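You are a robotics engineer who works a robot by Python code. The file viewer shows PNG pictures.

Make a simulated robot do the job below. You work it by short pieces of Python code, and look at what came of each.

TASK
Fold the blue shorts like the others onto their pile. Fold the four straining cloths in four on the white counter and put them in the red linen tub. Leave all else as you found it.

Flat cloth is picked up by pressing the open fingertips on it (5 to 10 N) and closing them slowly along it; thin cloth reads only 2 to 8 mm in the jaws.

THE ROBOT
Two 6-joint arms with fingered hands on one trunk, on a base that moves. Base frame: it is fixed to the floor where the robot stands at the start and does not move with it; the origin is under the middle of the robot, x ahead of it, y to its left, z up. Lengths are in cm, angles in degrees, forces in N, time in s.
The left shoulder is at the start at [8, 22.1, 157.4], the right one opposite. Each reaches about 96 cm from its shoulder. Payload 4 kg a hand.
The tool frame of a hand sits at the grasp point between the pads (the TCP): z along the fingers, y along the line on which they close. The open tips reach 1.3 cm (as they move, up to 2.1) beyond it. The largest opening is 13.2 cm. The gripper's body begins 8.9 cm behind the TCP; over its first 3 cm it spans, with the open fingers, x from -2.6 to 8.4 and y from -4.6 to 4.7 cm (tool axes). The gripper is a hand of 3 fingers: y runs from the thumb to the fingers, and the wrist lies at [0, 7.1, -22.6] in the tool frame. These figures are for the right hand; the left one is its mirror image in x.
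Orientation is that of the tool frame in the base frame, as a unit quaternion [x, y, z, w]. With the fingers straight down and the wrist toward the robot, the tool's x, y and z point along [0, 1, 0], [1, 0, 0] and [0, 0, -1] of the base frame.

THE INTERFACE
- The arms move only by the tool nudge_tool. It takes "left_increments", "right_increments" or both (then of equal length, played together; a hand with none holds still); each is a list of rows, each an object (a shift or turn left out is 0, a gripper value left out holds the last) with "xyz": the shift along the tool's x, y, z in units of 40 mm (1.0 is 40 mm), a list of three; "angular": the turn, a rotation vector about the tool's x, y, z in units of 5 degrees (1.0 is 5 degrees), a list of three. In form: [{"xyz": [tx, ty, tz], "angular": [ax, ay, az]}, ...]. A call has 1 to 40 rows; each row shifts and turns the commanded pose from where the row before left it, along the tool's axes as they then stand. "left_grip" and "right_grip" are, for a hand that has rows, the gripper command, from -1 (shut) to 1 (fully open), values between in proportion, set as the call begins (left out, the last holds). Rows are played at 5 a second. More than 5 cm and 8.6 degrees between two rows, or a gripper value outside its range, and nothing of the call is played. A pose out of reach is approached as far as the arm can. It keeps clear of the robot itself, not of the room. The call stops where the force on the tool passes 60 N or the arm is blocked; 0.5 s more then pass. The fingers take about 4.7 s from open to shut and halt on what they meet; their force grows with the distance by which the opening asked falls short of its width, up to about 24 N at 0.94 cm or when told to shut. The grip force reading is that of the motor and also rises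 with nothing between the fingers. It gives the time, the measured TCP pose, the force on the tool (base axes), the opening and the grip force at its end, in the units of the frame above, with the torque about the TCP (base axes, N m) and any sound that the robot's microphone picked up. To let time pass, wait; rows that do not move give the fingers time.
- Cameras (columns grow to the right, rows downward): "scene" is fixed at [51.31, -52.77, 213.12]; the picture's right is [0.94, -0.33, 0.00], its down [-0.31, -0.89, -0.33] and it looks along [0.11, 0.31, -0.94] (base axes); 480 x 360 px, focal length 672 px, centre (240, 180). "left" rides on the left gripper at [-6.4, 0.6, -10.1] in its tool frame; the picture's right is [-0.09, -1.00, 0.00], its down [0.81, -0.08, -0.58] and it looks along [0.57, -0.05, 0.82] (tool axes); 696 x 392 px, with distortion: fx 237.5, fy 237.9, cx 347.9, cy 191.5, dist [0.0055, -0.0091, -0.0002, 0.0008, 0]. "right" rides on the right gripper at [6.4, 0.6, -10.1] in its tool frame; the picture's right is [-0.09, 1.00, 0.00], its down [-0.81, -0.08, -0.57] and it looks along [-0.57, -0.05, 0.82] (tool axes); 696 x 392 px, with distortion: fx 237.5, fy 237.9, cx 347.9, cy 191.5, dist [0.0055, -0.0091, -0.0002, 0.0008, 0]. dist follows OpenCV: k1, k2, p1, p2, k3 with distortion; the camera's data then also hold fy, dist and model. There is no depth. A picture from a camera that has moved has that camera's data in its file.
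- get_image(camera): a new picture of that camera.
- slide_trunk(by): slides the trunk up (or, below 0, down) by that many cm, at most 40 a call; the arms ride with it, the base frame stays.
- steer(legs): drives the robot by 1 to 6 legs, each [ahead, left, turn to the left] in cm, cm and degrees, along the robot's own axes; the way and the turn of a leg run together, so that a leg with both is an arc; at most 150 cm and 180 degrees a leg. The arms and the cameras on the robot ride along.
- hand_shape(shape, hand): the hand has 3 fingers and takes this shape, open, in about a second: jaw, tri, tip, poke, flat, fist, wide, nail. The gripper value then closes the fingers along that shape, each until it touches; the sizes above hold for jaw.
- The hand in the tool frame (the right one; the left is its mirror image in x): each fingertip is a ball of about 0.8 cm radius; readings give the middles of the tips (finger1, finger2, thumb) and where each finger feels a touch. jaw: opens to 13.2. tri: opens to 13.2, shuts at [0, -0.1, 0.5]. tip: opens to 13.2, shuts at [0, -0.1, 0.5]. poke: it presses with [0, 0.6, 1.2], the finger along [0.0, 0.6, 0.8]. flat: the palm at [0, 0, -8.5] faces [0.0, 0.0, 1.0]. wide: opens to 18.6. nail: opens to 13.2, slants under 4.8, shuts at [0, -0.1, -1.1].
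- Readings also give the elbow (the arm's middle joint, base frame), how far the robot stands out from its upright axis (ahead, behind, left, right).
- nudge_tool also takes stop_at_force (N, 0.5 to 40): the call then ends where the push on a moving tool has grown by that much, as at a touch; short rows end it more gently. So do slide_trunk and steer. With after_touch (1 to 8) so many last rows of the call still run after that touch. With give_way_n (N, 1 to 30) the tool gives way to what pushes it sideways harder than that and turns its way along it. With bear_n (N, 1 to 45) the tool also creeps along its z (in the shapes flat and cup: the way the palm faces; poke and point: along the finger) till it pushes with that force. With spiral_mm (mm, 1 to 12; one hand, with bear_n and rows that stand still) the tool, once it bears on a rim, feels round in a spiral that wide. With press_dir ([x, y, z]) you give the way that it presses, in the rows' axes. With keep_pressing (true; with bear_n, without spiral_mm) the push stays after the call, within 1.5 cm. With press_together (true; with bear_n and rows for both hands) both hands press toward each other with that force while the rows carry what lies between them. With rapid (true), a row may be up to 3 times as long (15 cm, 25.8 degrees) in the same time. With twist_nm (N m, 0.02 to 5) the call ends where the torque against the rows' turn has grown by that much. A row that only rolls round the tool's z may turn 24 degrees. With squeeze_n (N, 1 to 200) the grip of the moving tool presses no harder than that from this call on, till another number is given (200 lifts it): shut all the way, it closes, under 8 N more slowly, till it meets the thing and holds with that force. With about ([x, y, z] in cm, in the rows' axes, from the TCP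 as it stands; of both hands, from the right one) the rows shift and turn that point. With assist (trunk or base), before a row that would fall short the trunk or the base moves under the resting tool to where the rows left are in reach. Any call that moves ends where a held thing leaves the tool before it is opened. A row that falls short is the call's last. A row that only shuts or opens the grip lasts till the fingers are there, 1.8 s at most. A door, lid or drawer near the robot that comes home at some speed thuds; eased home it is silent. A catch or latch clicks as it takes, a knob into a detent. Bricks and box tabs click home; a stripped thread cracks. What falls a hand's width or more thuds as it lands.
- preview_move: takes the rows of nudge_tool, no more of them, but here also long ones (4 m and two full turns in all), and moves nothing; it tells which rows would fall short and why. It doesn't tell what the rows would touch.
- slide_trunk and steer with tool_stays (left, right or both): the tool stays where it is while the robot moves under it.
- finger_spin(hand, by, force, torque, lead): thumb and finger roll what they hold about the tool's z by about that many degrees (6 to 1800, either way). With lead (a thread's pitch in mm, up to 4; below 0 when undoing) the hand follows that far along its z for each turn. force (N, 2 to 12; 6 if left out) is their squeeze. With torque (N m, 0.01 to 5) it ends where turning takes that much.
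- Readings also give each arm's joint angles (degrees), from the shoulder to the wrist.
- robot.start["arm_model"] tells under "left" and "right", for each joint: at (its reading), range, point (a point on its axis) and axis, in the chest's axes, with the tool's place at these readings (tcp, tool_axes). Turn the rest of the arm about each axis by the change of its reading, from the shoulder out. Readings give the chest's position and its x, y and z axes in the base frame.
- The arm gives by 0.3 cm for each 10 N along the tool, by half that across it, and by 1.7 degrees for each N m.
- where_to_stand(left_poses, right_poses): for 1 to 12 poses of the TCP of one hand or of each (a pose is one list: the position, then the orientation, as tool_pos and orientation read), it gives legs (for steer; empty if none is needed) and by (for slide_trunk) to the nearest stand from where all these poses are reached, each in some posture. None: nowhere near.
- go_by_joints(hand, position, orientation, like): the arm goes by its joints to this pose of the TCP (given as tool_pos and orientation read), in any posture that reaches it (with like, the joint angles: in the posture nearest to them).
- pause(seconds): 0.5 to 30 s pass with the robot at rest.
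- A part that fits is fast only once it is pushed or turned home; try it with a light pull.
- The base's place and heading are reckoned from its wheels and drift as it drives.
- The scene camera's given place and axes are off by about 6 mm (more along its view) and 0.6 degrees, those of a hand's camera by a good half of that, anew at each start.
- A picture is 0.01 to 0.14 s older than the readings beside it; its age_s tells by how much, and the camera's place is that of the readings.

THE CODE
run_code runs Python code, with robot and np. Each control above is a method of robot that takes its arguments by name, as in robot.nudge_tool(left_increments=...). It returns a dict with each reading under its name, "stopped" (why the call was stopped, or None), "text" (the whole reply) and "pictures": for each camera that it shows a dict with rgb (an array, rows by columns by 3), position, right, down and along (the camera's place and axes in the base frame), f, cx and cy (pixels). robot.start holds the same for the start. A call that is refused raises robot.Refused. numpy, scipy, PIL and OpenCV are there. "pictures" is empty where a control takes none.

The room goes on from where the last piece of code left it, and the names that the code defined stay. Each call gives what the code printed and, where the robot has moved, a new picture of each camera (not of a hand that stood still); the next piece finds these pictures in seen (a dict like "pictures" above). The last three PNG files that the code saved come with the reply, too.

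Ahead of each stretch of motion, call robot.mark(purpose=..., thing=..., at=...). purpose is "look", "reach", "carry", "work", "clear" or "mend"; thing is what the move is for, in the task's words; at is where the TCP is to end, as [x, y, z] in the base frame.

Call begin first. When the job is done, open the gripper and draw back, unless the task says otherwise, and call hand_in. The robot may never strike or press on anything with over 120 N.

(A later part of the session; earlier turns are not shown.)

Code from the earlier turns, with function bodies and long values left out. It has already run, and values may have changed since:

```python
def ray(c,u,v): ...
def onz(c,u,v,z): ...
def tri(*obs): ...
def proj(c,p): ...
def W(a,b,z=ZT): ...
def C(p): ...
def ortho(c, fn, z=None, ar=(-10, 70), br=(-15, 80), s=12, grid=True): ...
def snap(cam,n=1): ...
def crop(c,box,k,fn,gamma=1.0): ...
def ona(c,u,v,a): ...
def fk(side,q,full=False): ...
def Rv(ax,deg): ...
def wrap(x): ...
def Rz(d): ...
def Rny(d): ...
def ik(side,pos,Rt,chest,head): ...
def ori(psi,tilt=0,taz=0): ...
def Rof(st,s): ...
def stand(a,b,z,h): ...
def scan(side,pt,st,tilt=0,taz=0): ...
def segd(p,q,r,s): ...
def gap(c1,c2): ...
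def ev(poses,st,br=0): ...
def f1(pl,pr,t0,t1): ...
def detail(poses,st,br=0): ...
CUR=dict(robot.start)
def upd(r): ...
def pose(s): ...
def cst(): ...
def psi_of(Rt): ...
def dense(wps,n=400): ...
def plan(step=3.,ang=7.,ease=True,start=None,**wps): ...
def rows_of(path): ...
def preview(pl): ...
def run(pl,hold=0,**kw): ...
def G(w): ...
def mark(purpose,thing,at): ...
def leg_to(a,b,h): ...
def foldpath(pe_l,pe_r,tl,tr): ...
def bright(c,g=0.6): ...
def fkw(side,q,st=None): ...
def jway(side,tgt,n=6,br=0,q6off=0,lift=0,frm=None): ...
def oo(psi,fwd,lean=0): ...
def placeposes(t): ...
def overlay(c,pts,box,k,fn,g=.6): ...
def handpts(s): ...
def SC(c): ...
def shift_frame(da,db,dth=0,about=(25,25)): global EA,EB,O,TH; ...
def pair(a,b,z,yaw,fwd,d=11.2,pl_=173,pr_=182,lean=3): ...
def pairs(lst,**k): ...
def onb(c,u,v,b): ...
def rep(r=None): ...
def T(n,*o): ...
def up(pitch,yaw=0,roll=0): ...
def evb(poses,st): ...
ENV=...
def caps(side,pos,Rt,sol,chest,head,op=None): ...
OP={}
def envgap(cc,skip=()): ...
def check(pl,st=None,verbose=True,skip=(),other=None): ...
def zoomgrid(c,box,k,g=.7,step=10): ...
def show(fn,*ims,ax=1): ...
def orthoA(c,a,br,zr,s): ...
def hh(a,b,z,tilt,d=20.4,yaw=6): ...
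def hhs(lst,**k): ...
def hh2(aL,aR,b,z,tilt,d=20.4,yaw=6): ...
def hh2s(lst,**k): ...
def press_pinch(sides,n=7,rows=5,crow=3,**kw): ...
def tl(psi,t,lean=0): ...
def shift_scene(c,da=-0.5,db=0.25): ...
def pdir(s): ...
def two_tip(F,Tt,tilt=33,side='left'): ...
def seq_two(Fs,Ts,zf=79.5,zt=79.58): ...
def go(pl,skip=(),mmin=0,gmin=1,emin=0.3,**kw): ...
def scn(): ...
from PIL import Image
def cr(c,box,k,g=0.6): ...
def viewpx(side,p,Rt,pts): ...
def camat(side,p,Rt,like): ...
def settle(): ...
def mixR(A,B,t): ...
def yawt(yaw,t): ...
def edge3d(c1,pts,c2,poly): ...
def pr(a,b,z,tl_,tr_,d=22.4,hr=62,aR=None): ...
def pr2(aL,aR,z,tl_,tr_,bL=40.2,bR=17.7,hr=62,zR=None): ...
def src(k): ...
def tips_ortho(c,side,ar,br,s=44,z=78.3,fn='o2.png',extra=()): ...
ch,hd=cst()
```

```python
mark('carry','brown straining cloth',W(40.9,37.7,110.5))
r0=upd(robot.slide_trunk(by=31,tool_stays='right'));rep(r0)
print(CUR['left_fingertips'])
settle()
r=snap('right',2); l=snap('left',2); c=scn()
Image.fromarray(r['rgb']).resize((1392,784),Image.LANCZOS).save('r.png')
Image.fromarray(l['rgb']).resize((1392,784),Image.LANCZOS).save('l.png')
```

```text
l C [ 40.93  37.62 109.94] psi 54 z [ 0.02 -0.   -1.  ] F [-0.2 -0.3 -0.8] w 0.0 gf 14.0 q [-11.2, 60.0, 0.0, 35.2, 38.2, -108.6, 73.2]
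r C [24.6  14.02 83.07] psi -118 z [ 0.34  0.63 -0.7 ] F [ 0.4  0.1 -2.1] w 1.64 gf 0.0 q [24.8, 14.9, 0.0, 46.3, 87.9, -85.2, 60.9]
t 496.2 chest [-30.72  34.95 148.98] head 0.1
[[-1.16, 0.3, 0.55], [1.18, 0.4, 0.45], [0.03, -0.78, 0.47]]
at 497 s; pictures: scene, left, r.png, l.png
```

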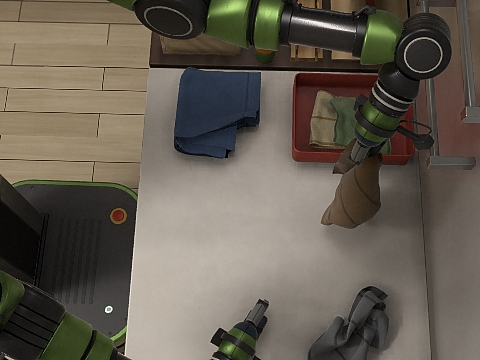

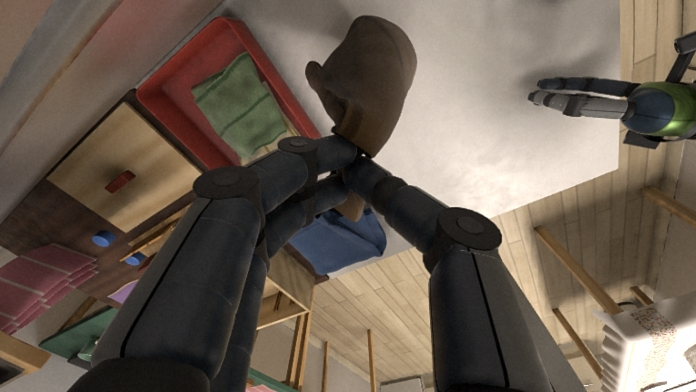

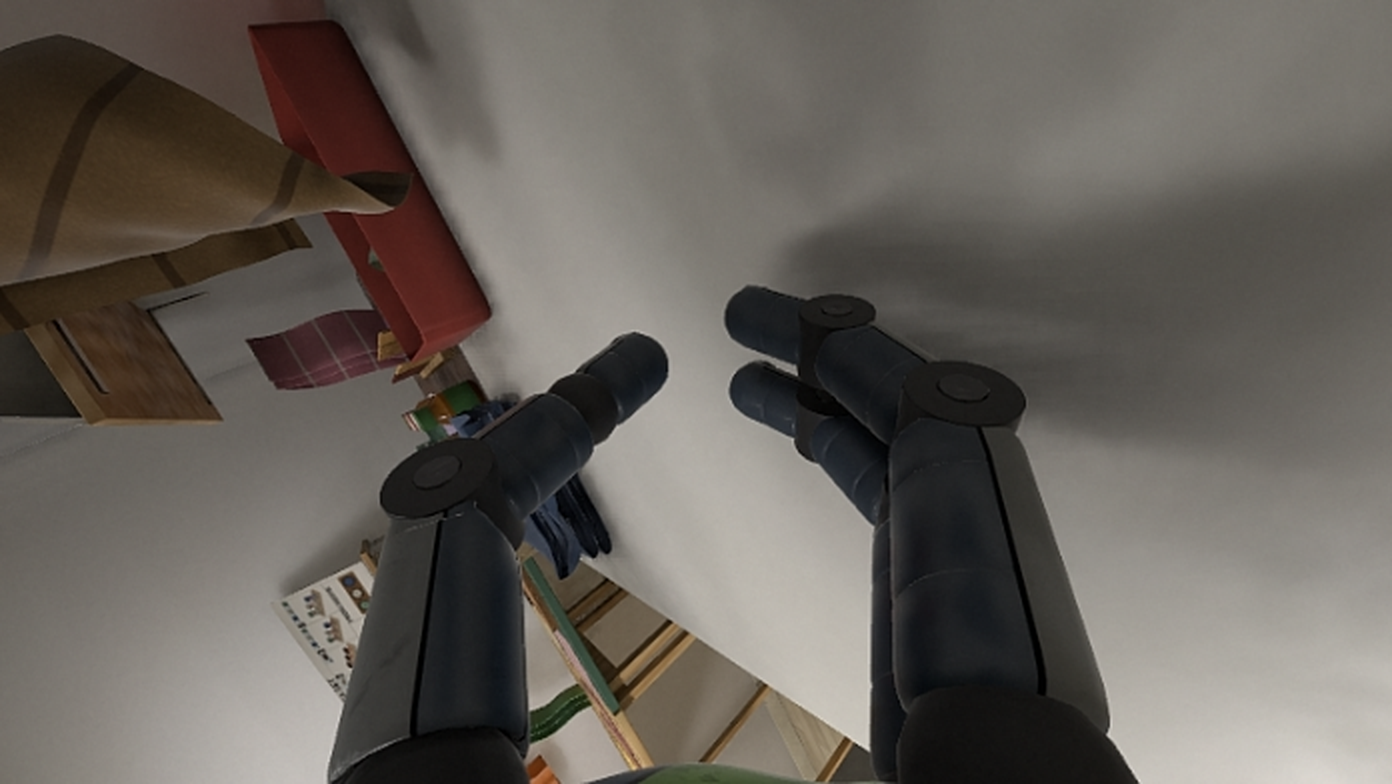

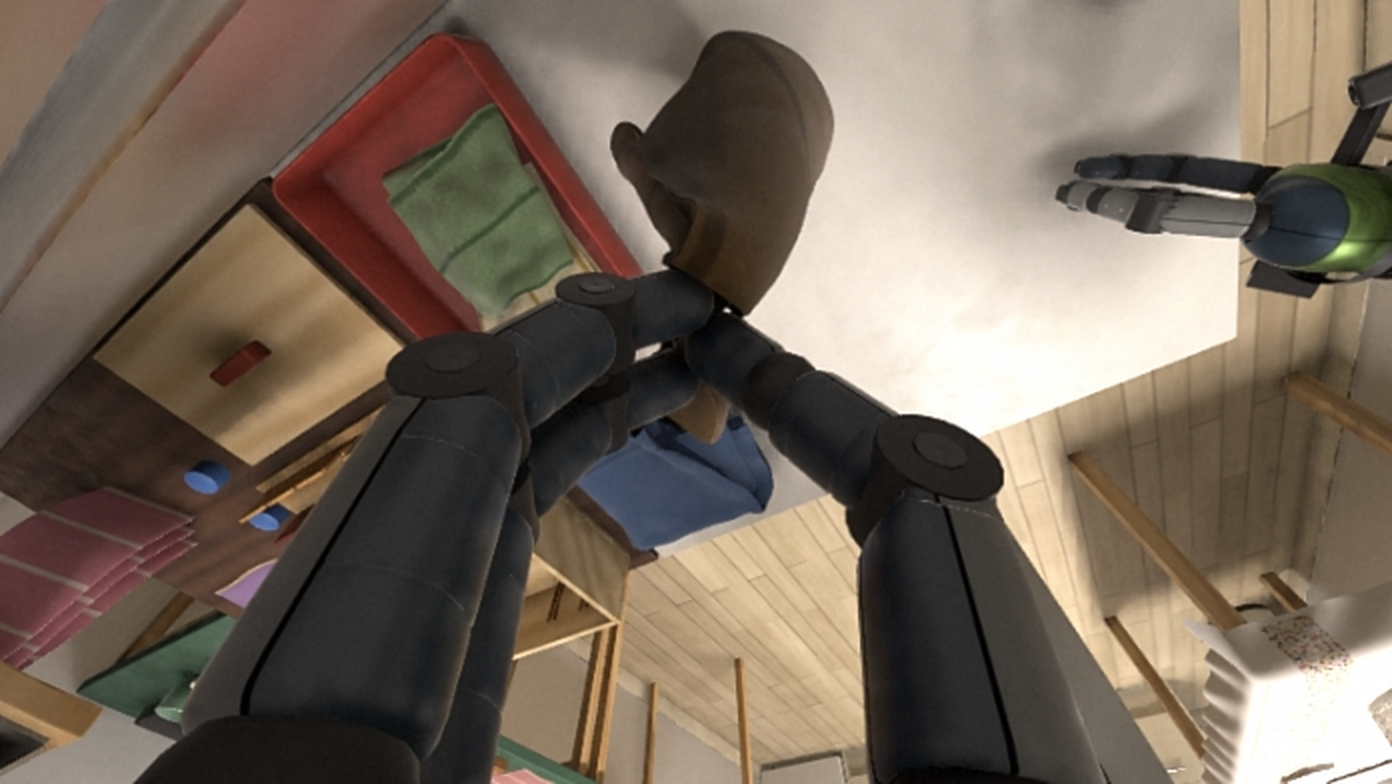

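```python
ENV.pop('brown',None)
OP['right']=2.4
for yaw,t,a,b in [(-35,60,34,35),(-45,60,34,33),(-45,50,35,33),(-60,55,34,32)]:
    Lw=[(W(40,37,111.5),oo(30,18)),(W(38,(37+b)/2,113),yawt(yaw*.1,t*.7)),(W(a,b,114.5),yawt(yaw,t))]
    Rw=[(W(24.8,13.5,86.5),ori(-118,52,62)),(W(25,13.3,90),ori(-118,59,62)),(W(25.3,13.5,93),ori(-118,66,62))]
    pl=plan(step=2.5,left=Lw,right=Rw);print(yaw,t);check(pl)
print(viewpx('right',*Rw[-1],[W(34,33,114),W(34,33,83),W(34,28,93),W(28,33,93),W(40,33,93)]))
```

```text
-35 60
rows 17 margin {'left': (-6.4, 8, 'j5'), 'right': (17.8, 17, 'j5')} jump {'left': 7, 'right': 1} gap (26.5, 17) unreach [] 
   env {'left': (4.6, 'rail2', 2, 1), 'right': (2.6, 'table', 5, 1)} qend {'left': [-17, 19, 0, 106, 6, -107, -16], 'right': [29, 15, 0, 50, 105, -97, 65]}
-45 60
rows 18 margin {'left': (-6.3, 8, 'j5'), 'right': (17.8, 18, 'j5')} jump {'left': 7, 'right': 1} gap (25.0, 18) unreach [] 
   env {'left': (4.6, 'rail2', 2, 1), 'right': (2.6, 'table', 5, 1)} qend {'left': [-16, 22, 0, 103, 10, -107, -25], 'right': [29, 15, 0, 50, 105, -97, 65]}
-45 50
rows 18 margin {'left': (-8.9, 10, 'j5'), 'right': (17.8, 18, 'j5')} jump {'left': 7, 'right': 1} gap (25.2, 18) unreach [] 
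   env {'left': (4.6, 'rail2', 2, 1), 'right': (2.6, 'table', 5, 1)} qend {'left': [-17, 29, 0, 96, 5, -116, -25], 'right': [29, 15, 0, 50, 105, -97, 65]}
-60 55
rows 20 margin {'left': (-7.4, 9, 'j5'), 'right': (17.8, 20, 'j5')} jump {'left': 7, 'right': 1} gap (24.1, 20) unreach [] 
   env {'left': (4.6, 'rail2', 2, 1), 'right': (2.6, 'table', 5, 1)} qend {'left': [-14, 28, 0, 95, 11, -112, -40], 'right': [29, 15, 0, 50, 105, -97, 65]}
[(63, 155), (352, 95), (280, 97), (293, 157), (262, 60)]
at 497 s; pictures: none, as the robot has not moved
```

```python
Lw=[(W(40.5,37,111),oo(44,22)),(W(39,36,112.3),oo(18,52)),(W(36.5,34.5,113.6),yawt(-18,64)),(W(34,33,114.5),yawt(-45,62))]
Rw=[(W(24.8,13.6,85.7),ori(-118,51,62)),(W(25,13.3,88.3),ori(-118,56,62)),(W(25.1,13.3,91),ori(-118,61,62)),(W(25.3,13.5,93),ori(-118,66,62))]
pl=plan(step=2.5,left=Lw,right=Rw)
mark('reach','brown straining cloth second corner',W(31,26,93))
if go(pl,mmin=2,hold=2,right_grip=G(2.4)):
    settle();settle()
    r=snap('right',3); l=snap('left',2); c=scn()
    Image.fromarray(r['rgb']).resize((1392,784),Image.LANCZOS).save('r.png')
    cr(c,(260,150,370,260),9).save('s.png')
```

```text
rows 19 margin {'left': (4.1, 3, 'j5'), 'right': (17.8, 19, 'j5')} jump {'left': 11, 'right': 1} gap (25.0, 19) unreach [] 
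   env {'left': (4.7, 'rail2', 3, 1), 'right': (2.6, 'table', 5, 1)} qend {'left': [-15, 21, 0, 103, 11, -105, -25], 'right': [29, 15, 0, 50, 105, -97, 65]}
l C [ 33.82  33.08 114.64] psi -45 z [ 0.62 -0.62 -0.47] F [ 0.   0.5 -1.5] w 0.0 gf 14.1 q [-15.0, 20.0, 0.0, 105.2, 11.3, -105.4, -24.8]
r C [25.3  13.45 93.12] psi -118 z [ 0.43  0.81 -0.41] F [ 0.4 -0.5 -2.7] w 2.38 gf 0.1 q [28.2, 13.9, 0.0, 52.1, 104.4, -96.6, 66.8]
t 501.2 chest [-30.83  34.95 148.97] head 0.1
at 502 s; pictures: scene, right, left, r.png, s.png
```

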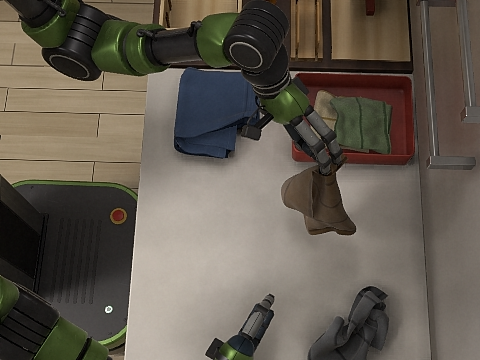

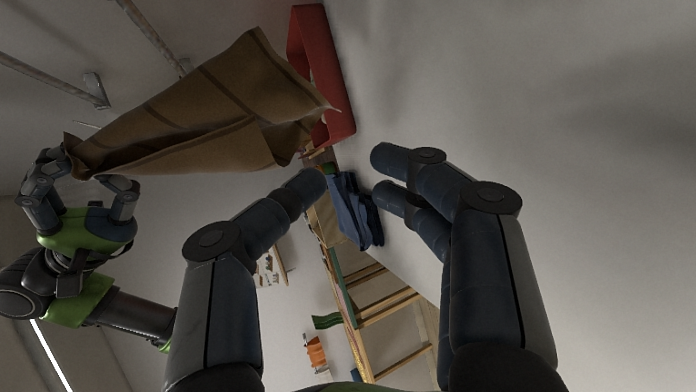

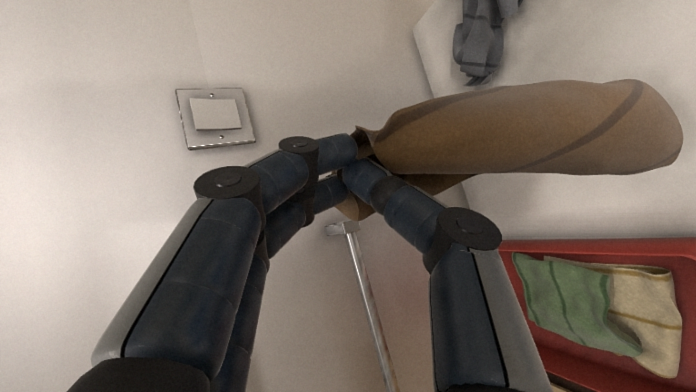

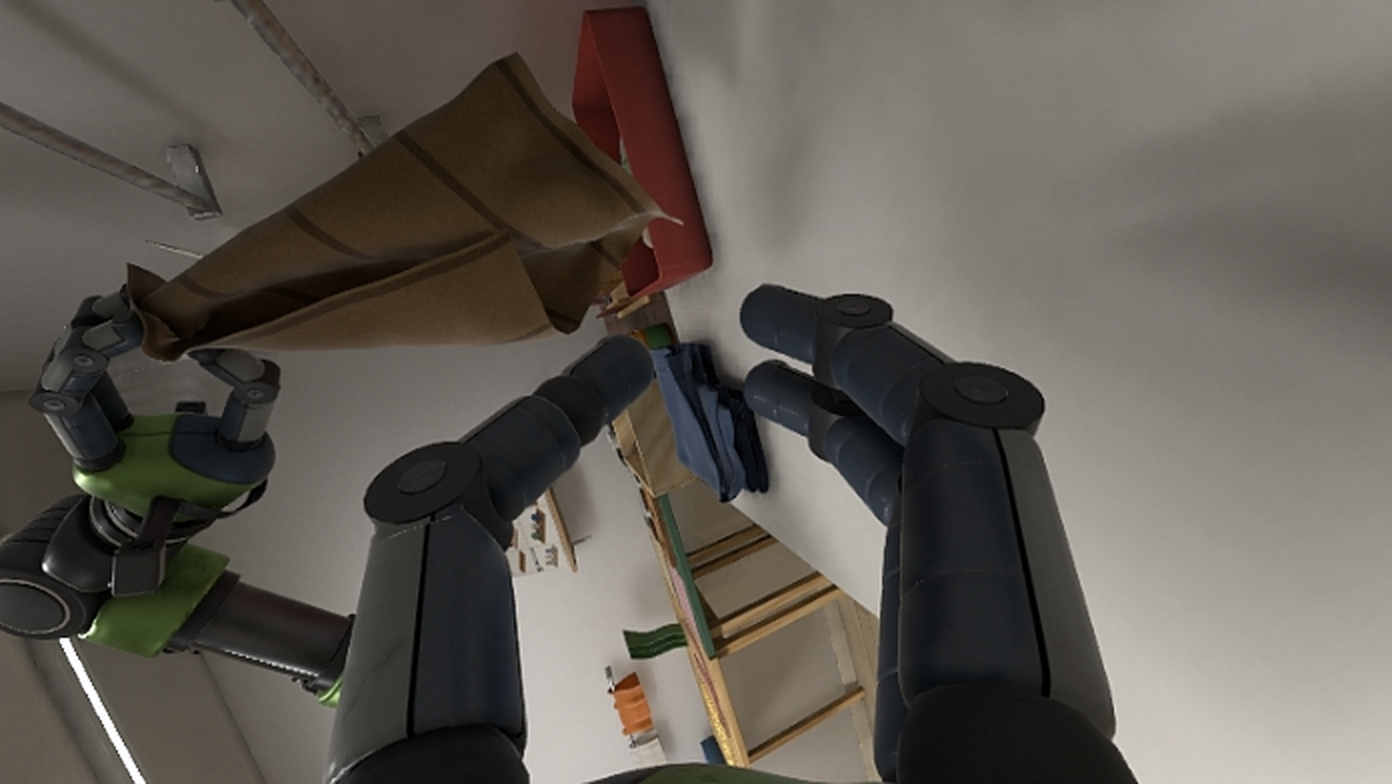

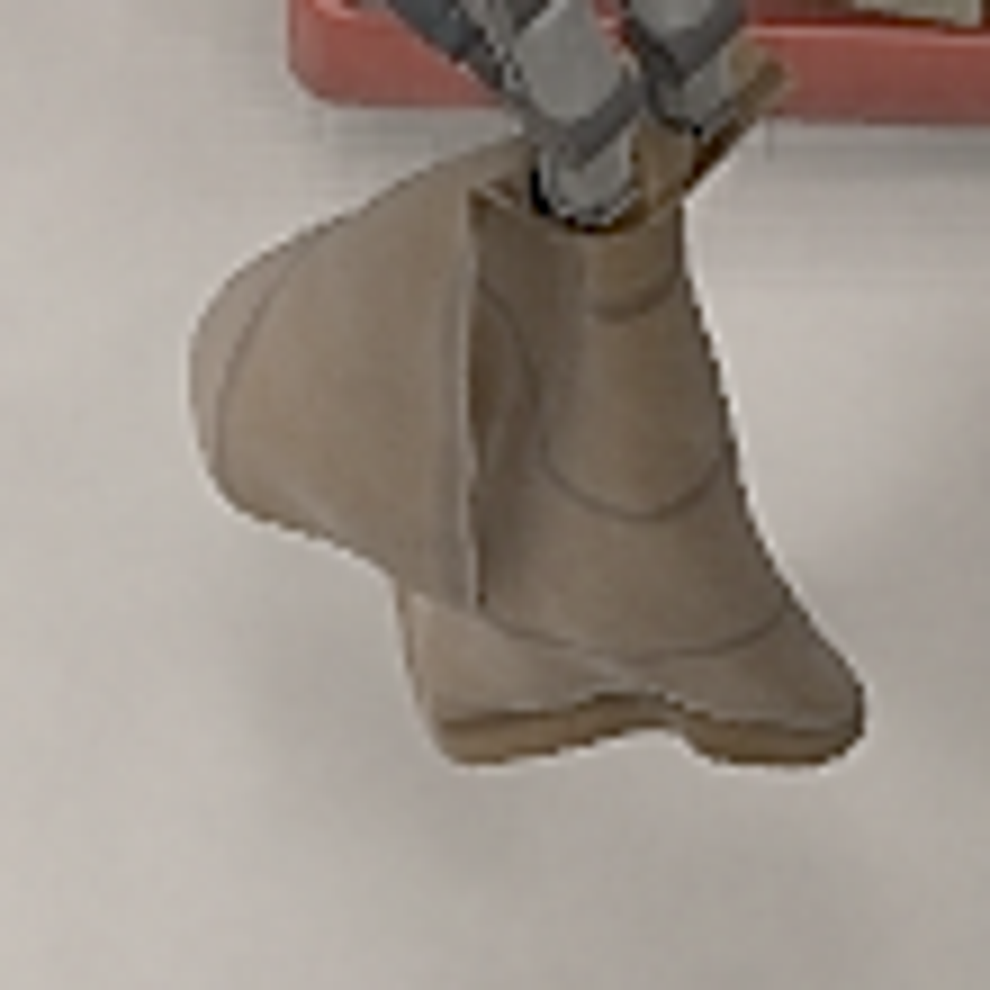

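```python
cr(r,(200,10,360,180),6,.5).save('r.png')
K=T('corner',(r,256,114),(c,313.1,217.4))
sp=lambda x,y:(260+x/9,150+y/9)
poly=[sp(*p) for p in [(478,607),(390,572),(300,535),(235,505),(205,460),(190,370)]]
try: print([C(p[0] if isinstance(p,tuple) else p) for p in edge3d(r,[(259,124),(263,138),(270,152),(277,164),(285,166)],c,poly)])
except Exception as e: print(e)
T('B',(r,258,26),(c,*sp(770,600)))
```

```text
corner [33.43 29.51 95.82] [0.05, 0.05]
[array([-25.39,  65.03,  95.84]), array([-26.93,  65.06,  95.89]), array([-28.68,  65.22,  95.62]), array([-30.52,  66.  ,  95.23]), array([-31.7 ,  68.09,  94.22])]
B [40.85 30.   92.87] [1.29, 1.29]
at 502 s; pictures: r.png
```

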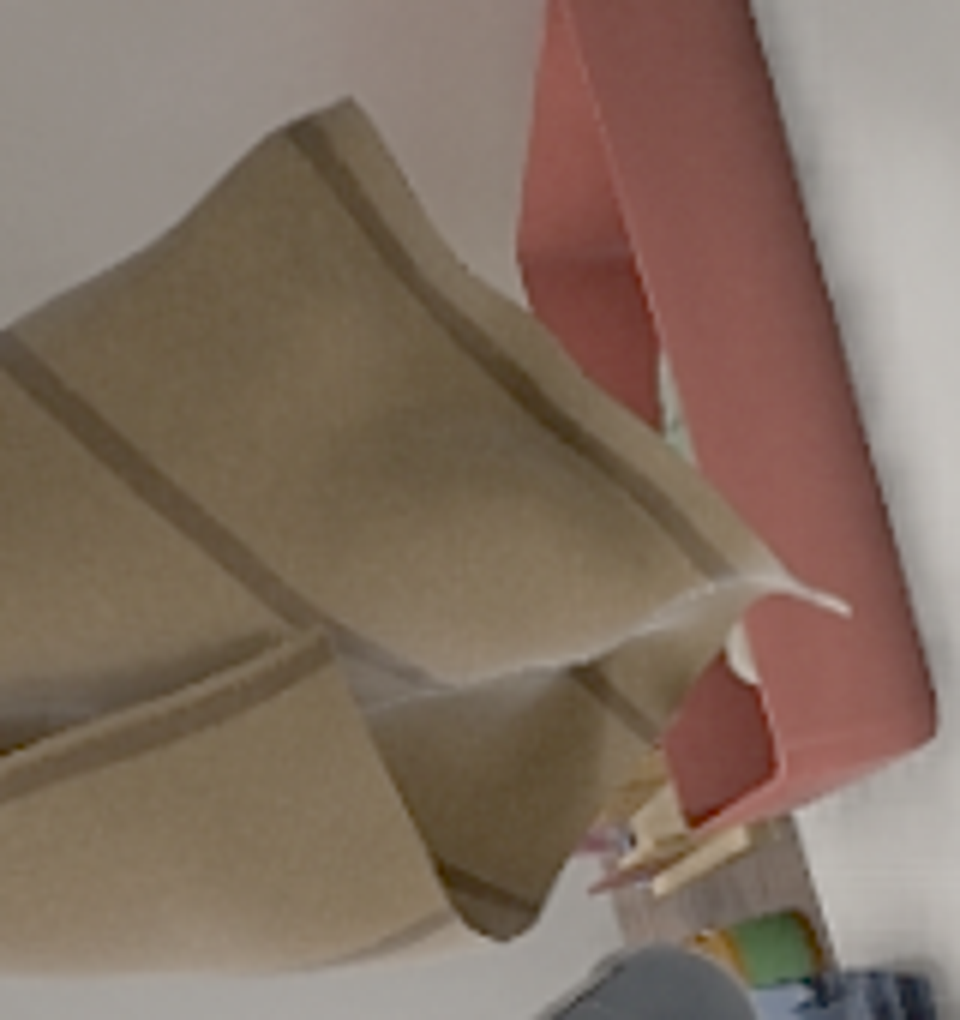

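```python
print('edge',[(p[0],p[1]) for p in edge3d(r,[(259,124),(263,138),(270,152),(277,164),(285,166)],c,poly)])
rp=lambda x,y:(200+x/6,10+y/6)
poly4=[sp(*p) for p in [(790,600),(760,630),(700,652),(640,660),(590,652),(540,637),(485,607)]]
for p in edge3d(r,[rp(*q) for q in [(10,345),(100,430),(200,520),(300,612),(370,660),(430,685)]],c,poly4): print('s4',p)
poly5=[sp(*p) for p in [(855,715),(820,728),(760,726),(700,712),(640,700),(560,710),(480,722),(440,725)]]
for p in edge3d(r,[rp(*q) for q in [(300,135),(380,250),(480,350),(580,440),(660,510),(720,578)]],c,poly5): print('s5',p)
c=scn();cr(c,(290,190,365,245),14,.55).save('s.png')
```

```text
edge [(array([32.49, 29.86, 95.84]), 0.0), (array([31.06, 30.42, 95.89]), 0.0), (array([29.47, 31.18, 95.62]), 0.0), (array([28.01, 32.55, 95.23]), 0.0), (array([27.64, 34.91, 94.22]), 0.04)]
s4 (array([38.17, 28.03, 99.22]), 0.0)
s4 (array([36.65, 27.81, 98.37]), 0.01)
s4 (array([35.19, 28.24, 97.39]), 0.01)
s4 (array([33.72, 29.22, 96.34]), 0.01)
s4 (array([33.19, 29.7 , 95.47]), 0.38)
s4 (array([32.94, 30.  , 94.59]), 0.72)
s5 (array([40.51, 27.63, 94.03]), 0.01)
s5 (array([38.77, 27.96, 93.31]), 0.01)
s5 (array([37.25, 28.64, 92.09]), 0.01)
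s5 (array([35.5 , 28.74, 90.82]), 0.01)
s5 (array([34.07, 28.76, 89.76]), 0.0)
s5 (array([33.  , 28.94, 88.96]), 0.28)
at 502 s; pictures: s.png
```

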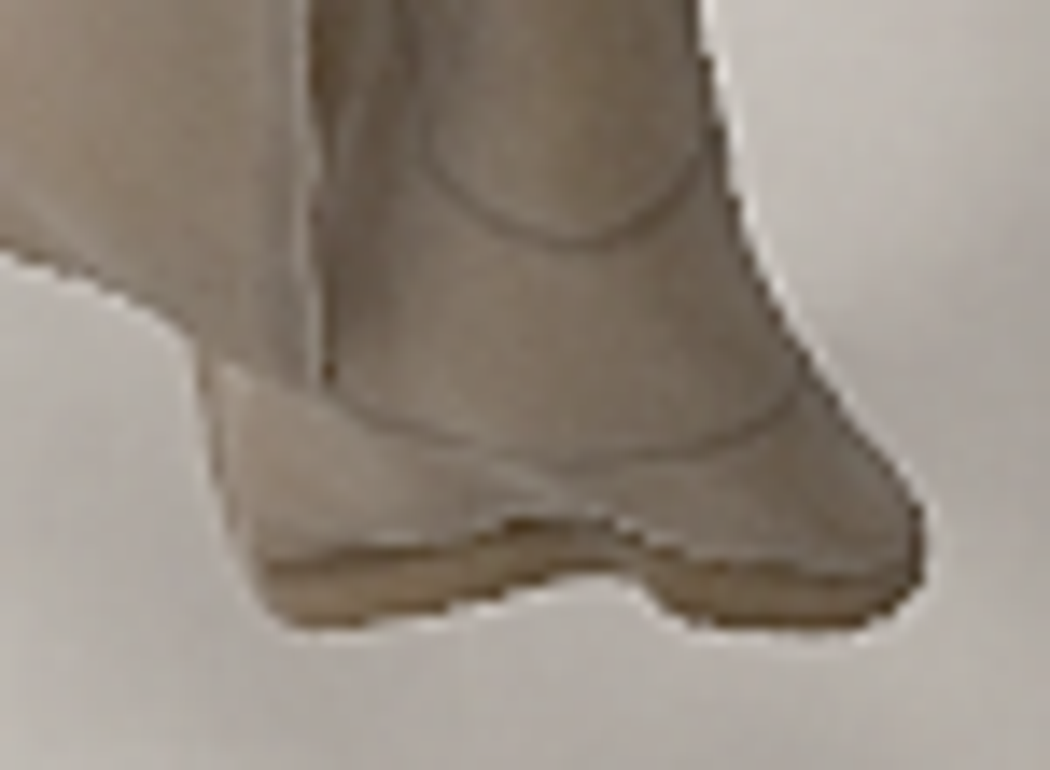

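```python
def side_ori(h,t,sg=1):
    """fingers point to heading h, tilted t from straight down; jaws level; sg=1: tool y to the right of h"""
    return ori(h-90*sg,t,h)
Rs=side_ori(70,76)
hem=W(27.7,31,100.5);pre=hem-6*Rs[:,2]
print(C(pre),Rs[:,0])
pl=plan(step=2.5,left=[(W(32,33,114.6),yawt(-60,62)),(W(30,33,114.6),yawt(-75,62))],right=[(W(25,19,97.5),mixR(pose('right')[1],Rs,.55)),(pre,Rs)])
check(pl)
check(plan(start={'right':pl['right'][-1],'left':pl['left'][-1]},left=[pl['left'][-1]]*2,right=[(hem+2*Rs[:,2],Rs),(hem+2*Rs[:,2]-[0,0,4],Rs)]))
```

```text
[ 25.71  25.53 101.95] [0.16 0.18 0.97]
rows 15 margin {'left': (3.8, 15, 'j5'), 'right': (-6.3, 13, 'j5')} jump {'left': 2, 'right': 6} gap (11.3, 15) unreach [] 
   env {'left': (17.4, 'rail1', 5, 1), 'right': (9.8, 'grey2', 5, 1)} qend {'left': [-10, 24, 0, 98, 21, -111, -56], 'right': [12, 19, 0, 65, 74, -121, -5]}
rows 6 margin {'left': (3.8, 6, 'j5'), 'right': (-4.7, 1, 'j5')} jump {'left': 0, 'right': 7} gap (7.5, 4) unreach [] 
   env {'left': (20.3, 'rail2', 4, 1), 'right': (13.6, 'grey2', 2, 6)} qend {'left': [-10, 24, 0, 98, 21, -111, -56], 'right': [4, 27, 0, 42, 70, -108, -18]}
at 502 s; pictures: none, as the robot has not moved
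```

```python
ch,hd=cst()
def mg(s,p,Rt,ch=None):
    so=ik(s,p,Rt,cst()[0] if ch is None else ch,cst()[1])
    if not so: return None
    x=min(so,key=lambda x:np.abs(x[0]-np.array(CUR[s+'_joint angles'])).sum());return round(x[1])
for sg in (1,-1):
  for h in (45,55,65,75,90,100):
    print(sg,h,[(t,[mg('right',p-d*side_ori(h,t,sg)[:,2],side_ori(h,t,sg)) for p,d in ((W(28,31,100),5),(W(28,31,100),-2),(W(28,31,96),-2))]) for t in (50,62,75,88)])
print([(y,t,mg('left',W(31,33,114.6),yawt(y,t))) for y in (-60,-75,-90,-100) for t in (50,62,72)])
```

```text
1 45 [(50, [13, 21, 25]), (62, [17, 26, 28]), (75, [20, 28, 30]), (88, [20, 28, 28])]
1 55 [(50, [3, 12, 16]), (62, [7, 16, 18]), (75, [9, 18, 19]), (88, [9, 17, 18])]
1 65 [(50, [-5, 5, 8]), (62, [-2, 7, 10]), (75, [-1, 8, 11]), (88, [-1, 7, 7])]
1 75 [(50, [-12, -2, 2]), (62, [-10, 0, 4]), (75, [-8, 0, 5]), (88, [-7, 1, None])]
1 90 [(50, [-19, -9, -2]), (62, [-16, -7, None]), (75, [None, None, None]), (88, [None, None, None])]
1 100 [(50, [-20, -10, None]), (62, [None, None, None]), (75, [None, None, None]), (88, [None, None, None])]
-1 45 [(50, [4, 11, 15]), (62, [2, 15, 18]), (75, [6, 15, 4]), (88, [-3, 16, 14])]
-1 55 [(50, [-15, -7, -5]), (62, [12, -16, -15]), (75, [10, 17, -6]), (88, [11, 15, 4])]
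-1 65 [(50, [19, 23, 23]), (62, [16, 21, 22]), (75, [0, 2, 3]), (88, [12, 21, 24])]
-1 75 [(50, [19, 22, 17]), (62, [8, 11, 1]), (75, [-7, -7, 6]), (88, [9, 13, 25])]
-1 90 [(50, [1, 1, -5]), (62, [-6, -7, -1]), (75, [-1, 1, 11]), (88, [10, 11, 22])]
-1 100 [(50, [-8, -7, 0]), (62, [-2, -1, 7]), (75, [5, 6, 15]), (88, [15, 14, 17])]
[(-60, 50, -4), (-60, 62, 7), (-60, 72, 17), (-75, 50, -4), (-75, 62, 4), (-75, 72, 12), (-90, 50, -3), (-90, 62, 3), (-90, 72, 8), (-100, 50, -2), (-100, 62, 2), (-100, 72, 6)]
at 502 s; pictures: none, as the robot has not moved
```

```python
Rs=side_ori(55,75)
hem=W(29.2,31.5,100);pre=hem-6*Rs[:,2]
pl=plan(step=2.5,left=[(W(33,33,114.6),yawt(-68,63)),(W(32,33,114.6),yawt(-90,64))],right=[(W(24.5,20,97.5),mixR(pose('right')[1],Rs,.55)),(pre,Rs)])
mark('reach','brown straining cloth second corner',W(29.5,31.5,97))
if go(pl,mmin=2,hold=2,right_grip=G(2.6)):
    settle();settle()
    r=snap('right',3); l=snap('left',2); c=scn()
    Image.fromarray(r['rgb']).resize((1392,784),Image.LANCZOS).save('r.png')
    cr(c,(260,165,350,255),11).save('s.png')
```

```text
rows 14 margin {'left': (4.7, 14, 'j5'), 'right': (6.7, 10, 'j5')} jump {'left': 4, 'right': 5} gap (11.7, 14) unreach [] 
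   env {'left': (15.5, 'rail2', 2, 14), 'right': (9.9, 'grey2', 5, 1)} qend {'left': [-7, 32, 0, 83, 25, -110, -73], 'right': [11, 8, 0, 79, 77, -106, 4]}
l C [ 32.02  33.05 114.62] psi -90 z [ 0.   -0.9  -0.44] F [ 1.9 -0.8 -1.4] w 0.0 gf 13.7 q [-7.0, 31.7, 0.0, 85.1, 25.6, -111.2, -72.3]
r C [ 25.83  26.8  101.59] psi -35 z [ 0.55  0.79 -0.26] F [ 0.4 -0.9 -2.3] w 2.57 gf 0.1 q [10.7, 7.8, 0.0, 80.6, 77.5, -106.2, 4.3]
t 505.5 chest [-30.8   35.02 148.97] head 0.1
at 506 s; pictures: scene, right, left, r.png, s.png
```

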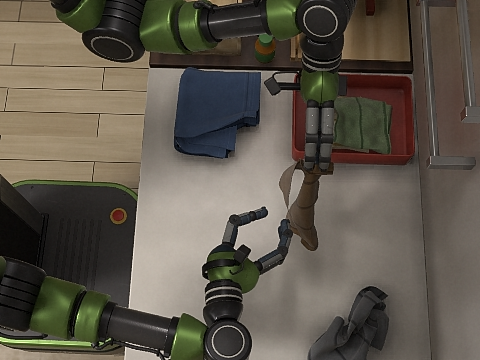

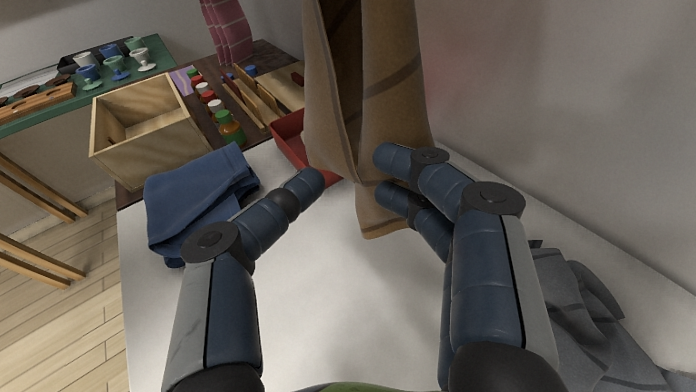

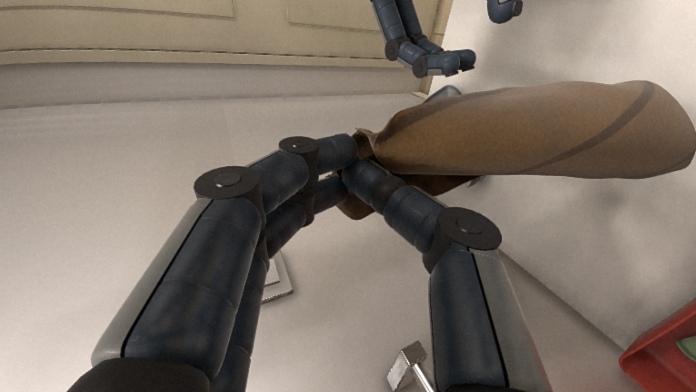

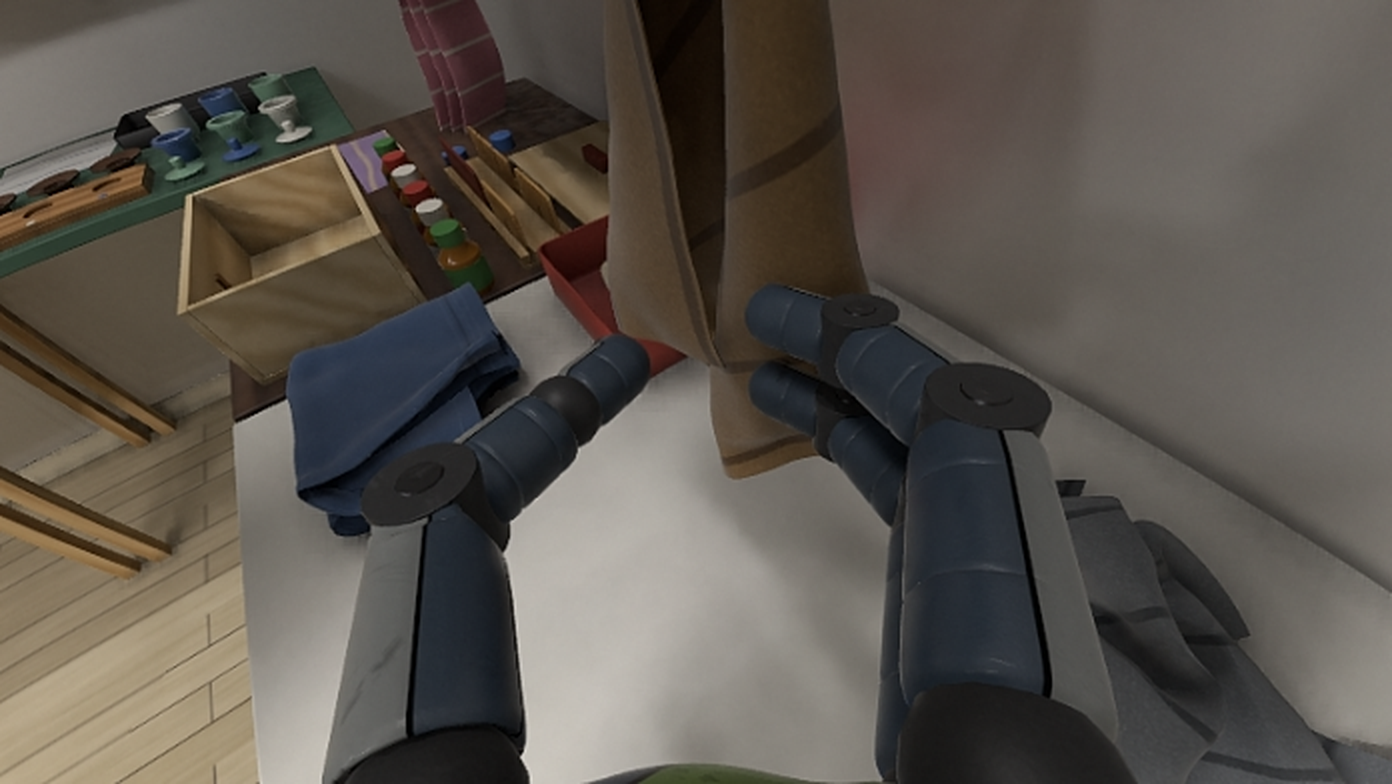

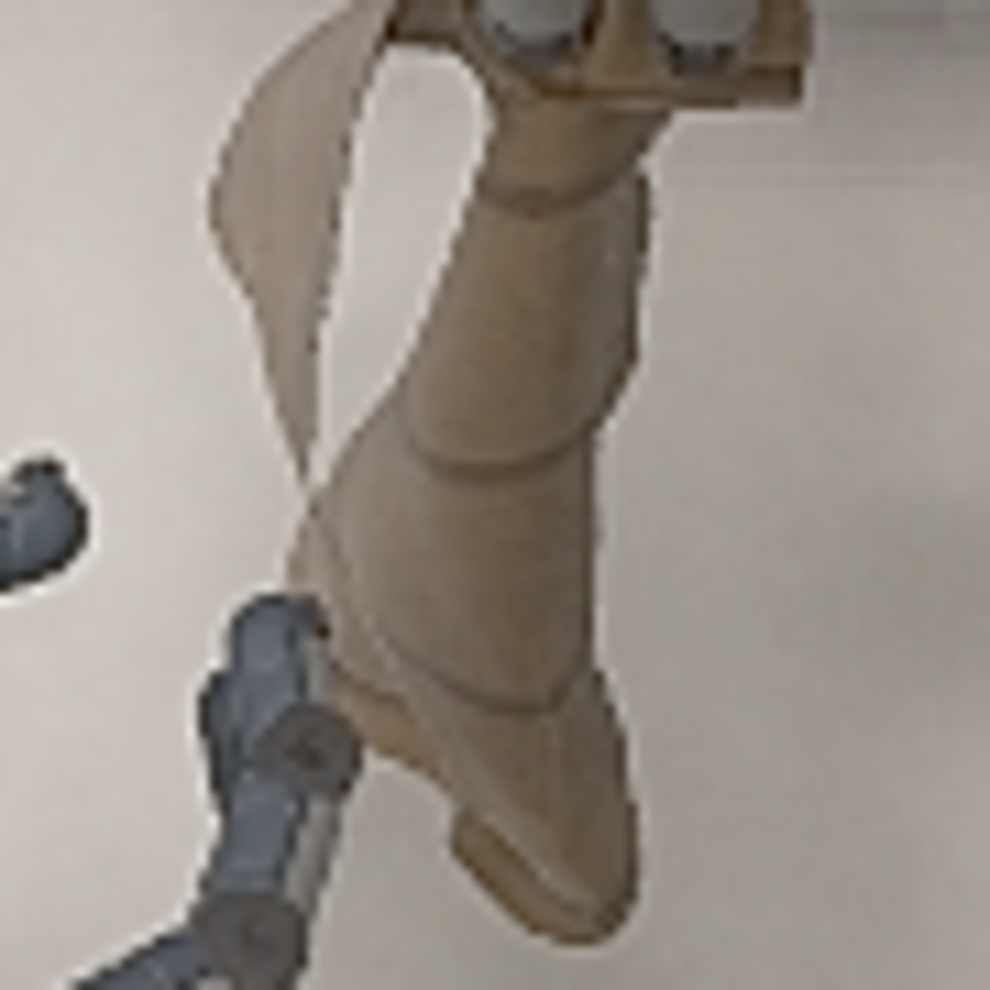

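```python
sp=lambda x,y:(260+x/11,165+y/11)
K=T('corner',(r,360,184),(c,*sp(313,495)))
poly=[sp(*p) for p in [(313,495),(322,400),(327,300),(340,220),(355,140),(372,60),(395,20)]]
for p in edge3d(r,[(356,168),(350,145),(344,120),(338,90),(330,50),(320,5)],c,poly): print('hem',p)
poly3=[sp(*p) for p in [(408,420),(425,450),(460,468),(510,468),(560,455),(590,425)]]
for p in edge3d(r,[(364,94),(375,89),(390,82),(405,73),(417,62)],c,poly3): print('s3',p)
polyS=[sp(*p) for p in [(315,495),(350,440),(400,375),(435,290),(470,200),(493,120)]]
for p in edge3d(r,[(358,175),(359,150),(361,120),(363,95),(363,50),(361,5)],c,polyS): print('sil',p)
p,Rt=pose('right');print([C(p+Rt@np.array(t)) for t in CUR['right_fingertips']])
cr(r,(280,0,460,250),4,.55).save('r.png')
```

```text
corner [29.06 30.66 95.87] [0.21, 0.21]
hem (array([28.76, 30.23, 98.16]), 0.01)
hem (array([ 28.72,  30.67, 100.04]), 0.01)
hem (array([ 28.66,  30.97, 101.88]), 0.01)
hem (array([ 28.56,  31.09, 103.82]), 0.0)
hem (array([ 28.51,  31.3 , 105.85]), 0.0)
hem (array([ 28.55,  31.74, 107.64]), 0.0)
s3 (array([ 29.72,  29.88, 103.57]), 0.2)
s3 (array([ 29.91,  29.46, 103.96]), 0.0)
s3 (array([ 30.39,  28.83, 104.38]), 0.0)
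s3 (array([ 31.29,  28.68, 104.59]), 0.0)
s3 (array([ 32.09,  28.75, 104.89]), 0.07)
sil (array([28.9 , 30.36, 97.24]), 0.06)
sil (array([ 28.74,  29.67, 100.22]), 0.0)
sil (array([ 28.87,  29.46, 102.5 ]), 0.0)
sil (array([ 28.9 ,  29.22, 104.09]), 0.0)
sil (array([ 29.7 ,  30.12, 105.79]), 0.0)
sil (array([ 29.88,  30.38, 107.54]), 0.0)
[array([ 27.98,  26.26, 102.65]), array([ 27.65,  25.69, 100.32]), array([ 24.27,  28.34, 101.49])]
at 506 s; pictures: r.png
```

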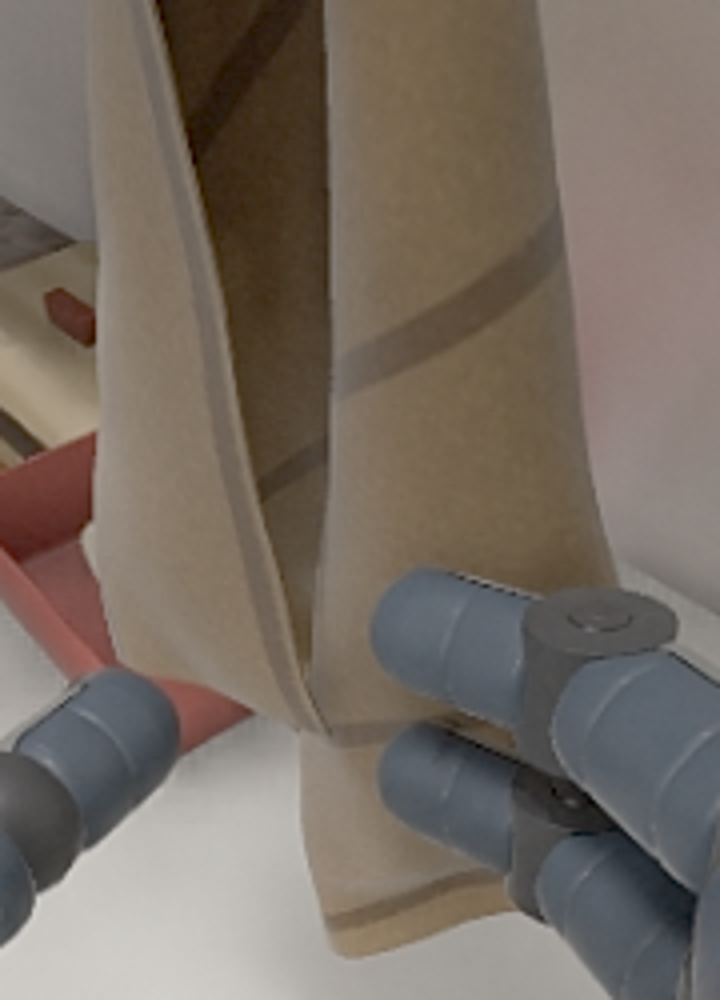

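```python
Rs=side_ori(52,78)
pl=plan(step=1.5,right=[(W(26.2,28.7,104.2),Rs),(W(27.15,31.0,105.0),Rs)])
if go(pl,mmin=1,hold=1):
    settle()
    r=snap('right',3); c=scn()
    p,Rt=pose('right');print([C(p+Rt@np.array(t)) for t in CUR['right_fingertips']])
    cr(r,(260,20,480,260),4,.55).save('r.png')
    cr(c,(260,150,350,240),11).save('s.png')
```

```text
rows 6 margin {'right': (9.2, 1, 'j5')} jump {'right': 2} gap (6.7, 6) unreach [] 
   env {'right': (19.2, 'grey2', 6, 1)} qend {'right': [5, 7, 0, 85, 81, -98, 8]}
l C [ 32.04  33.03 114.63] psi -90 z [ 0.   -0.9  -0.44] F [ 1.9 -0.9 -1.7] w 0.0 gf 14.0 q [-7.0, 31.7, 0.0, 85.1, 25.6, -111.2, -72.2]
r C [ 27.15  30.97 105.04] psi -38 z [ 0.6   0.77 -0.21] F [ 0.5 -1.  -2.4] w 2.61 gf 0.0 q [4.9, 6.5, 0.0, 86.1, 81.3, -98.2, 9.3]
t 507.4 chest [-30.79  35.04 148.97] head 0.1
[array([ 29.25,  30.26, 106.11]), array([ 28.93,  29.82, 103.76]), array([ 25.67,  32.59, 104.99])]
at 508 s; pictures: scene, right, r.png, s.png
```

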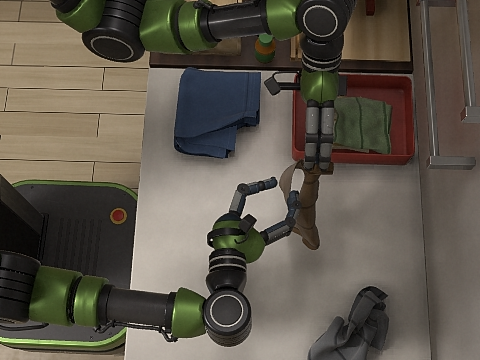

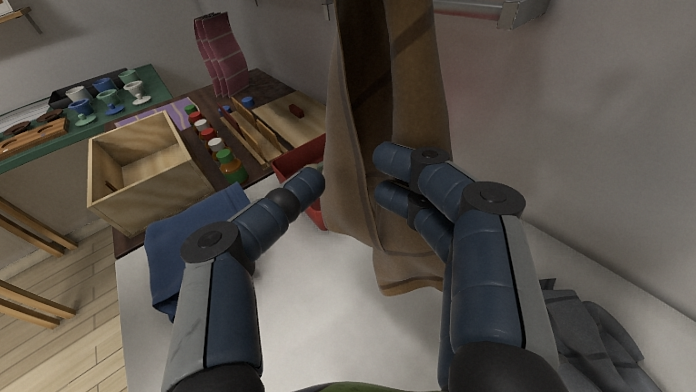

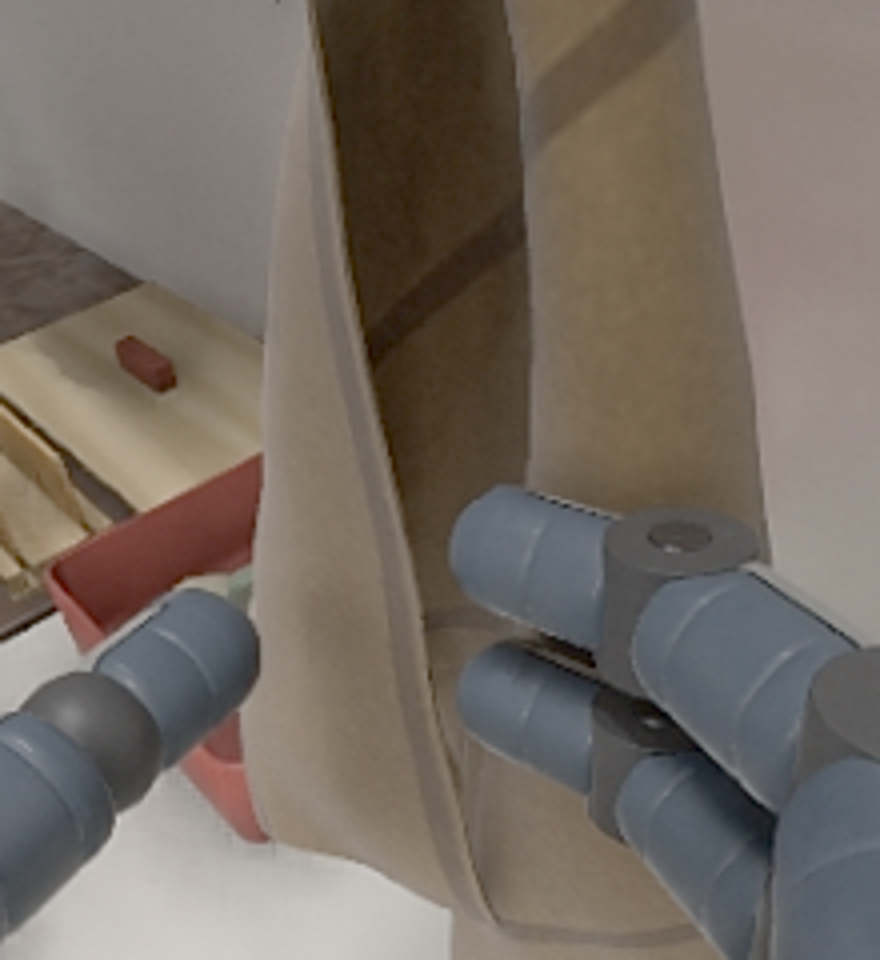

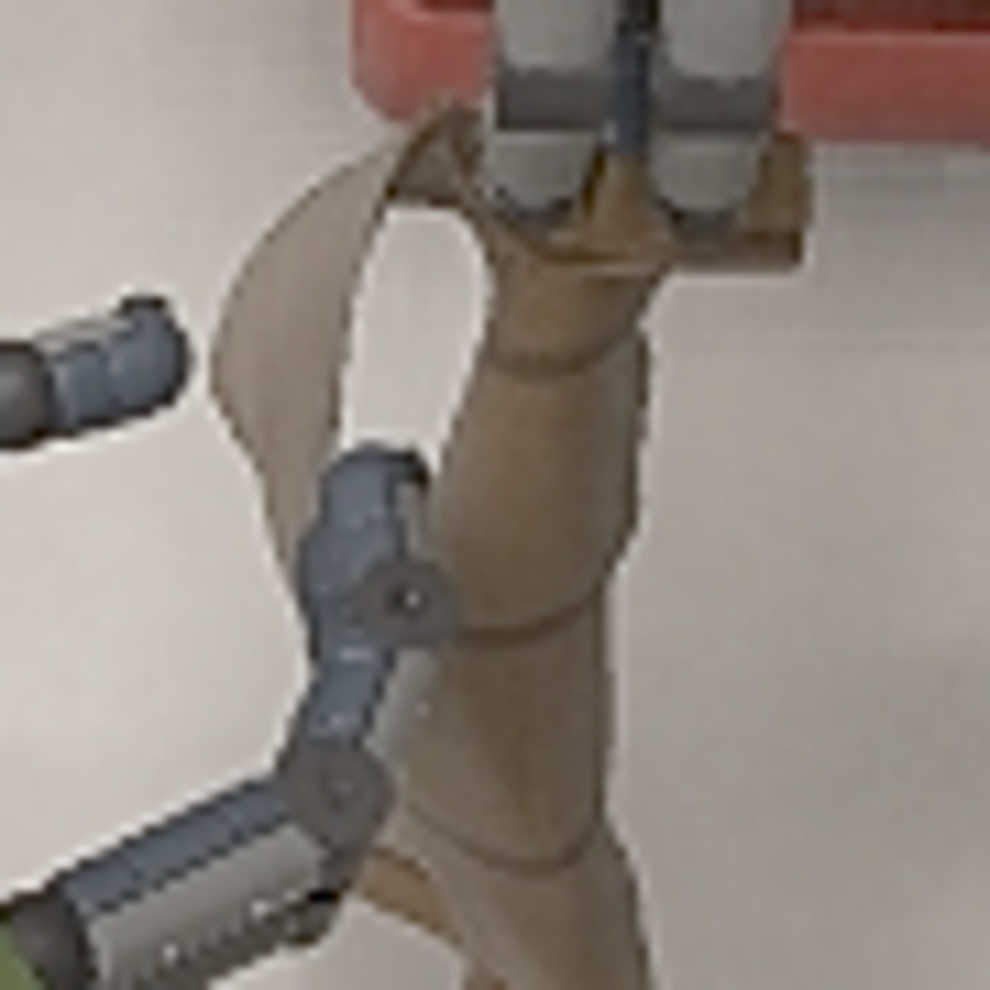

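```python
pl=plan(step=1.1,right=[(W(27.7,32.2,105.0),Rs),(W(27.95,33.3,104.3),Rs)])
go(pl,mmin=1)
pl=plan(step=1.4,right=[(W(28.1,33.1,101),Rs),(W(28.25,32.8,97.6),Rs)])
if go(pl,mmin=1,hold=1,right_grip=G(1.6)):
    settle()
    r=snap('right',3); c=scn()
    p,Rt=pose('right');print([C(p+Rt@np.array(t)) for t in CUR['right_fingertips']])
    cr(r,(260,20,480,260),4,.55).save('r.png')
    cr(c,(260,150,350,240),11).save('s.png')
```

```text
rows 4 margin {'right': (17.2, 1, 'j5')} jump {'right': 1} gap (6.2, 2) unreach [] 
   env {'right': (21.3, 'grey', 6, 4)} qend {'right': [2, 8, 0, 83, 81, -95, 7]}
l C [ 32.05  33.03 114.62] psi -90 z [ 0.   -0.9  -0.44] F [ 2.  -0.6 -1.5] w 0.0 gf 13.9 q [-7.0, 31.7, 0.0, 85.1, 25.6, -111.2, -72.2]
r C [ 28.    33.32 104.27] psi -38 z [ 0.61  0.77 -0.2 ] F [ 0.7 -0.4 -2. ] w 2.61 gf 0.0 q [1.6, 7.4, 0.0, 83.5, 81.1, -94.1, 7.8]
t 509.4 chest [-30.78  35.04 148.97] head 0.1
rows 7 margin {'right': (20.5, 1, 'j5')} jump {'right': 3} gap (6.7, 0) unreach [] 
   env {'right': (15.7, 'grey', 6, 7)} qend {'right': [3, 11, 0, 67, 80, -94, -5]}
l C [ 32.03  33.04 114.62] psi -90 z [ 0.   -0.9  -0.44] F [ 2.  -0.9 -1.3] w 0.0 gf 14.0 q [-7.0, 31.7, 0.0, 85.1, 25.6, -111.2, -72.2]
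r C [28.25 32.79 97.6 ] psi -38 z [ 0.6   0.77 -0.21] F [ 0.3  0.3 -2.3] w 1.52 gf 0.0 q [2.4, 10.4, 0.0, 68.7, 79.7, -93.3, -4.1]
t 511.4 chest [-30.78  35.04 148.97] head 0.1
[array([29.88, 32.47, 98.68]), array([29.64, 32.03, 96.34]), array([27.08, 34.12, 97.49])]
at 514 s; pictures: scene, right, r.png, s.png
```

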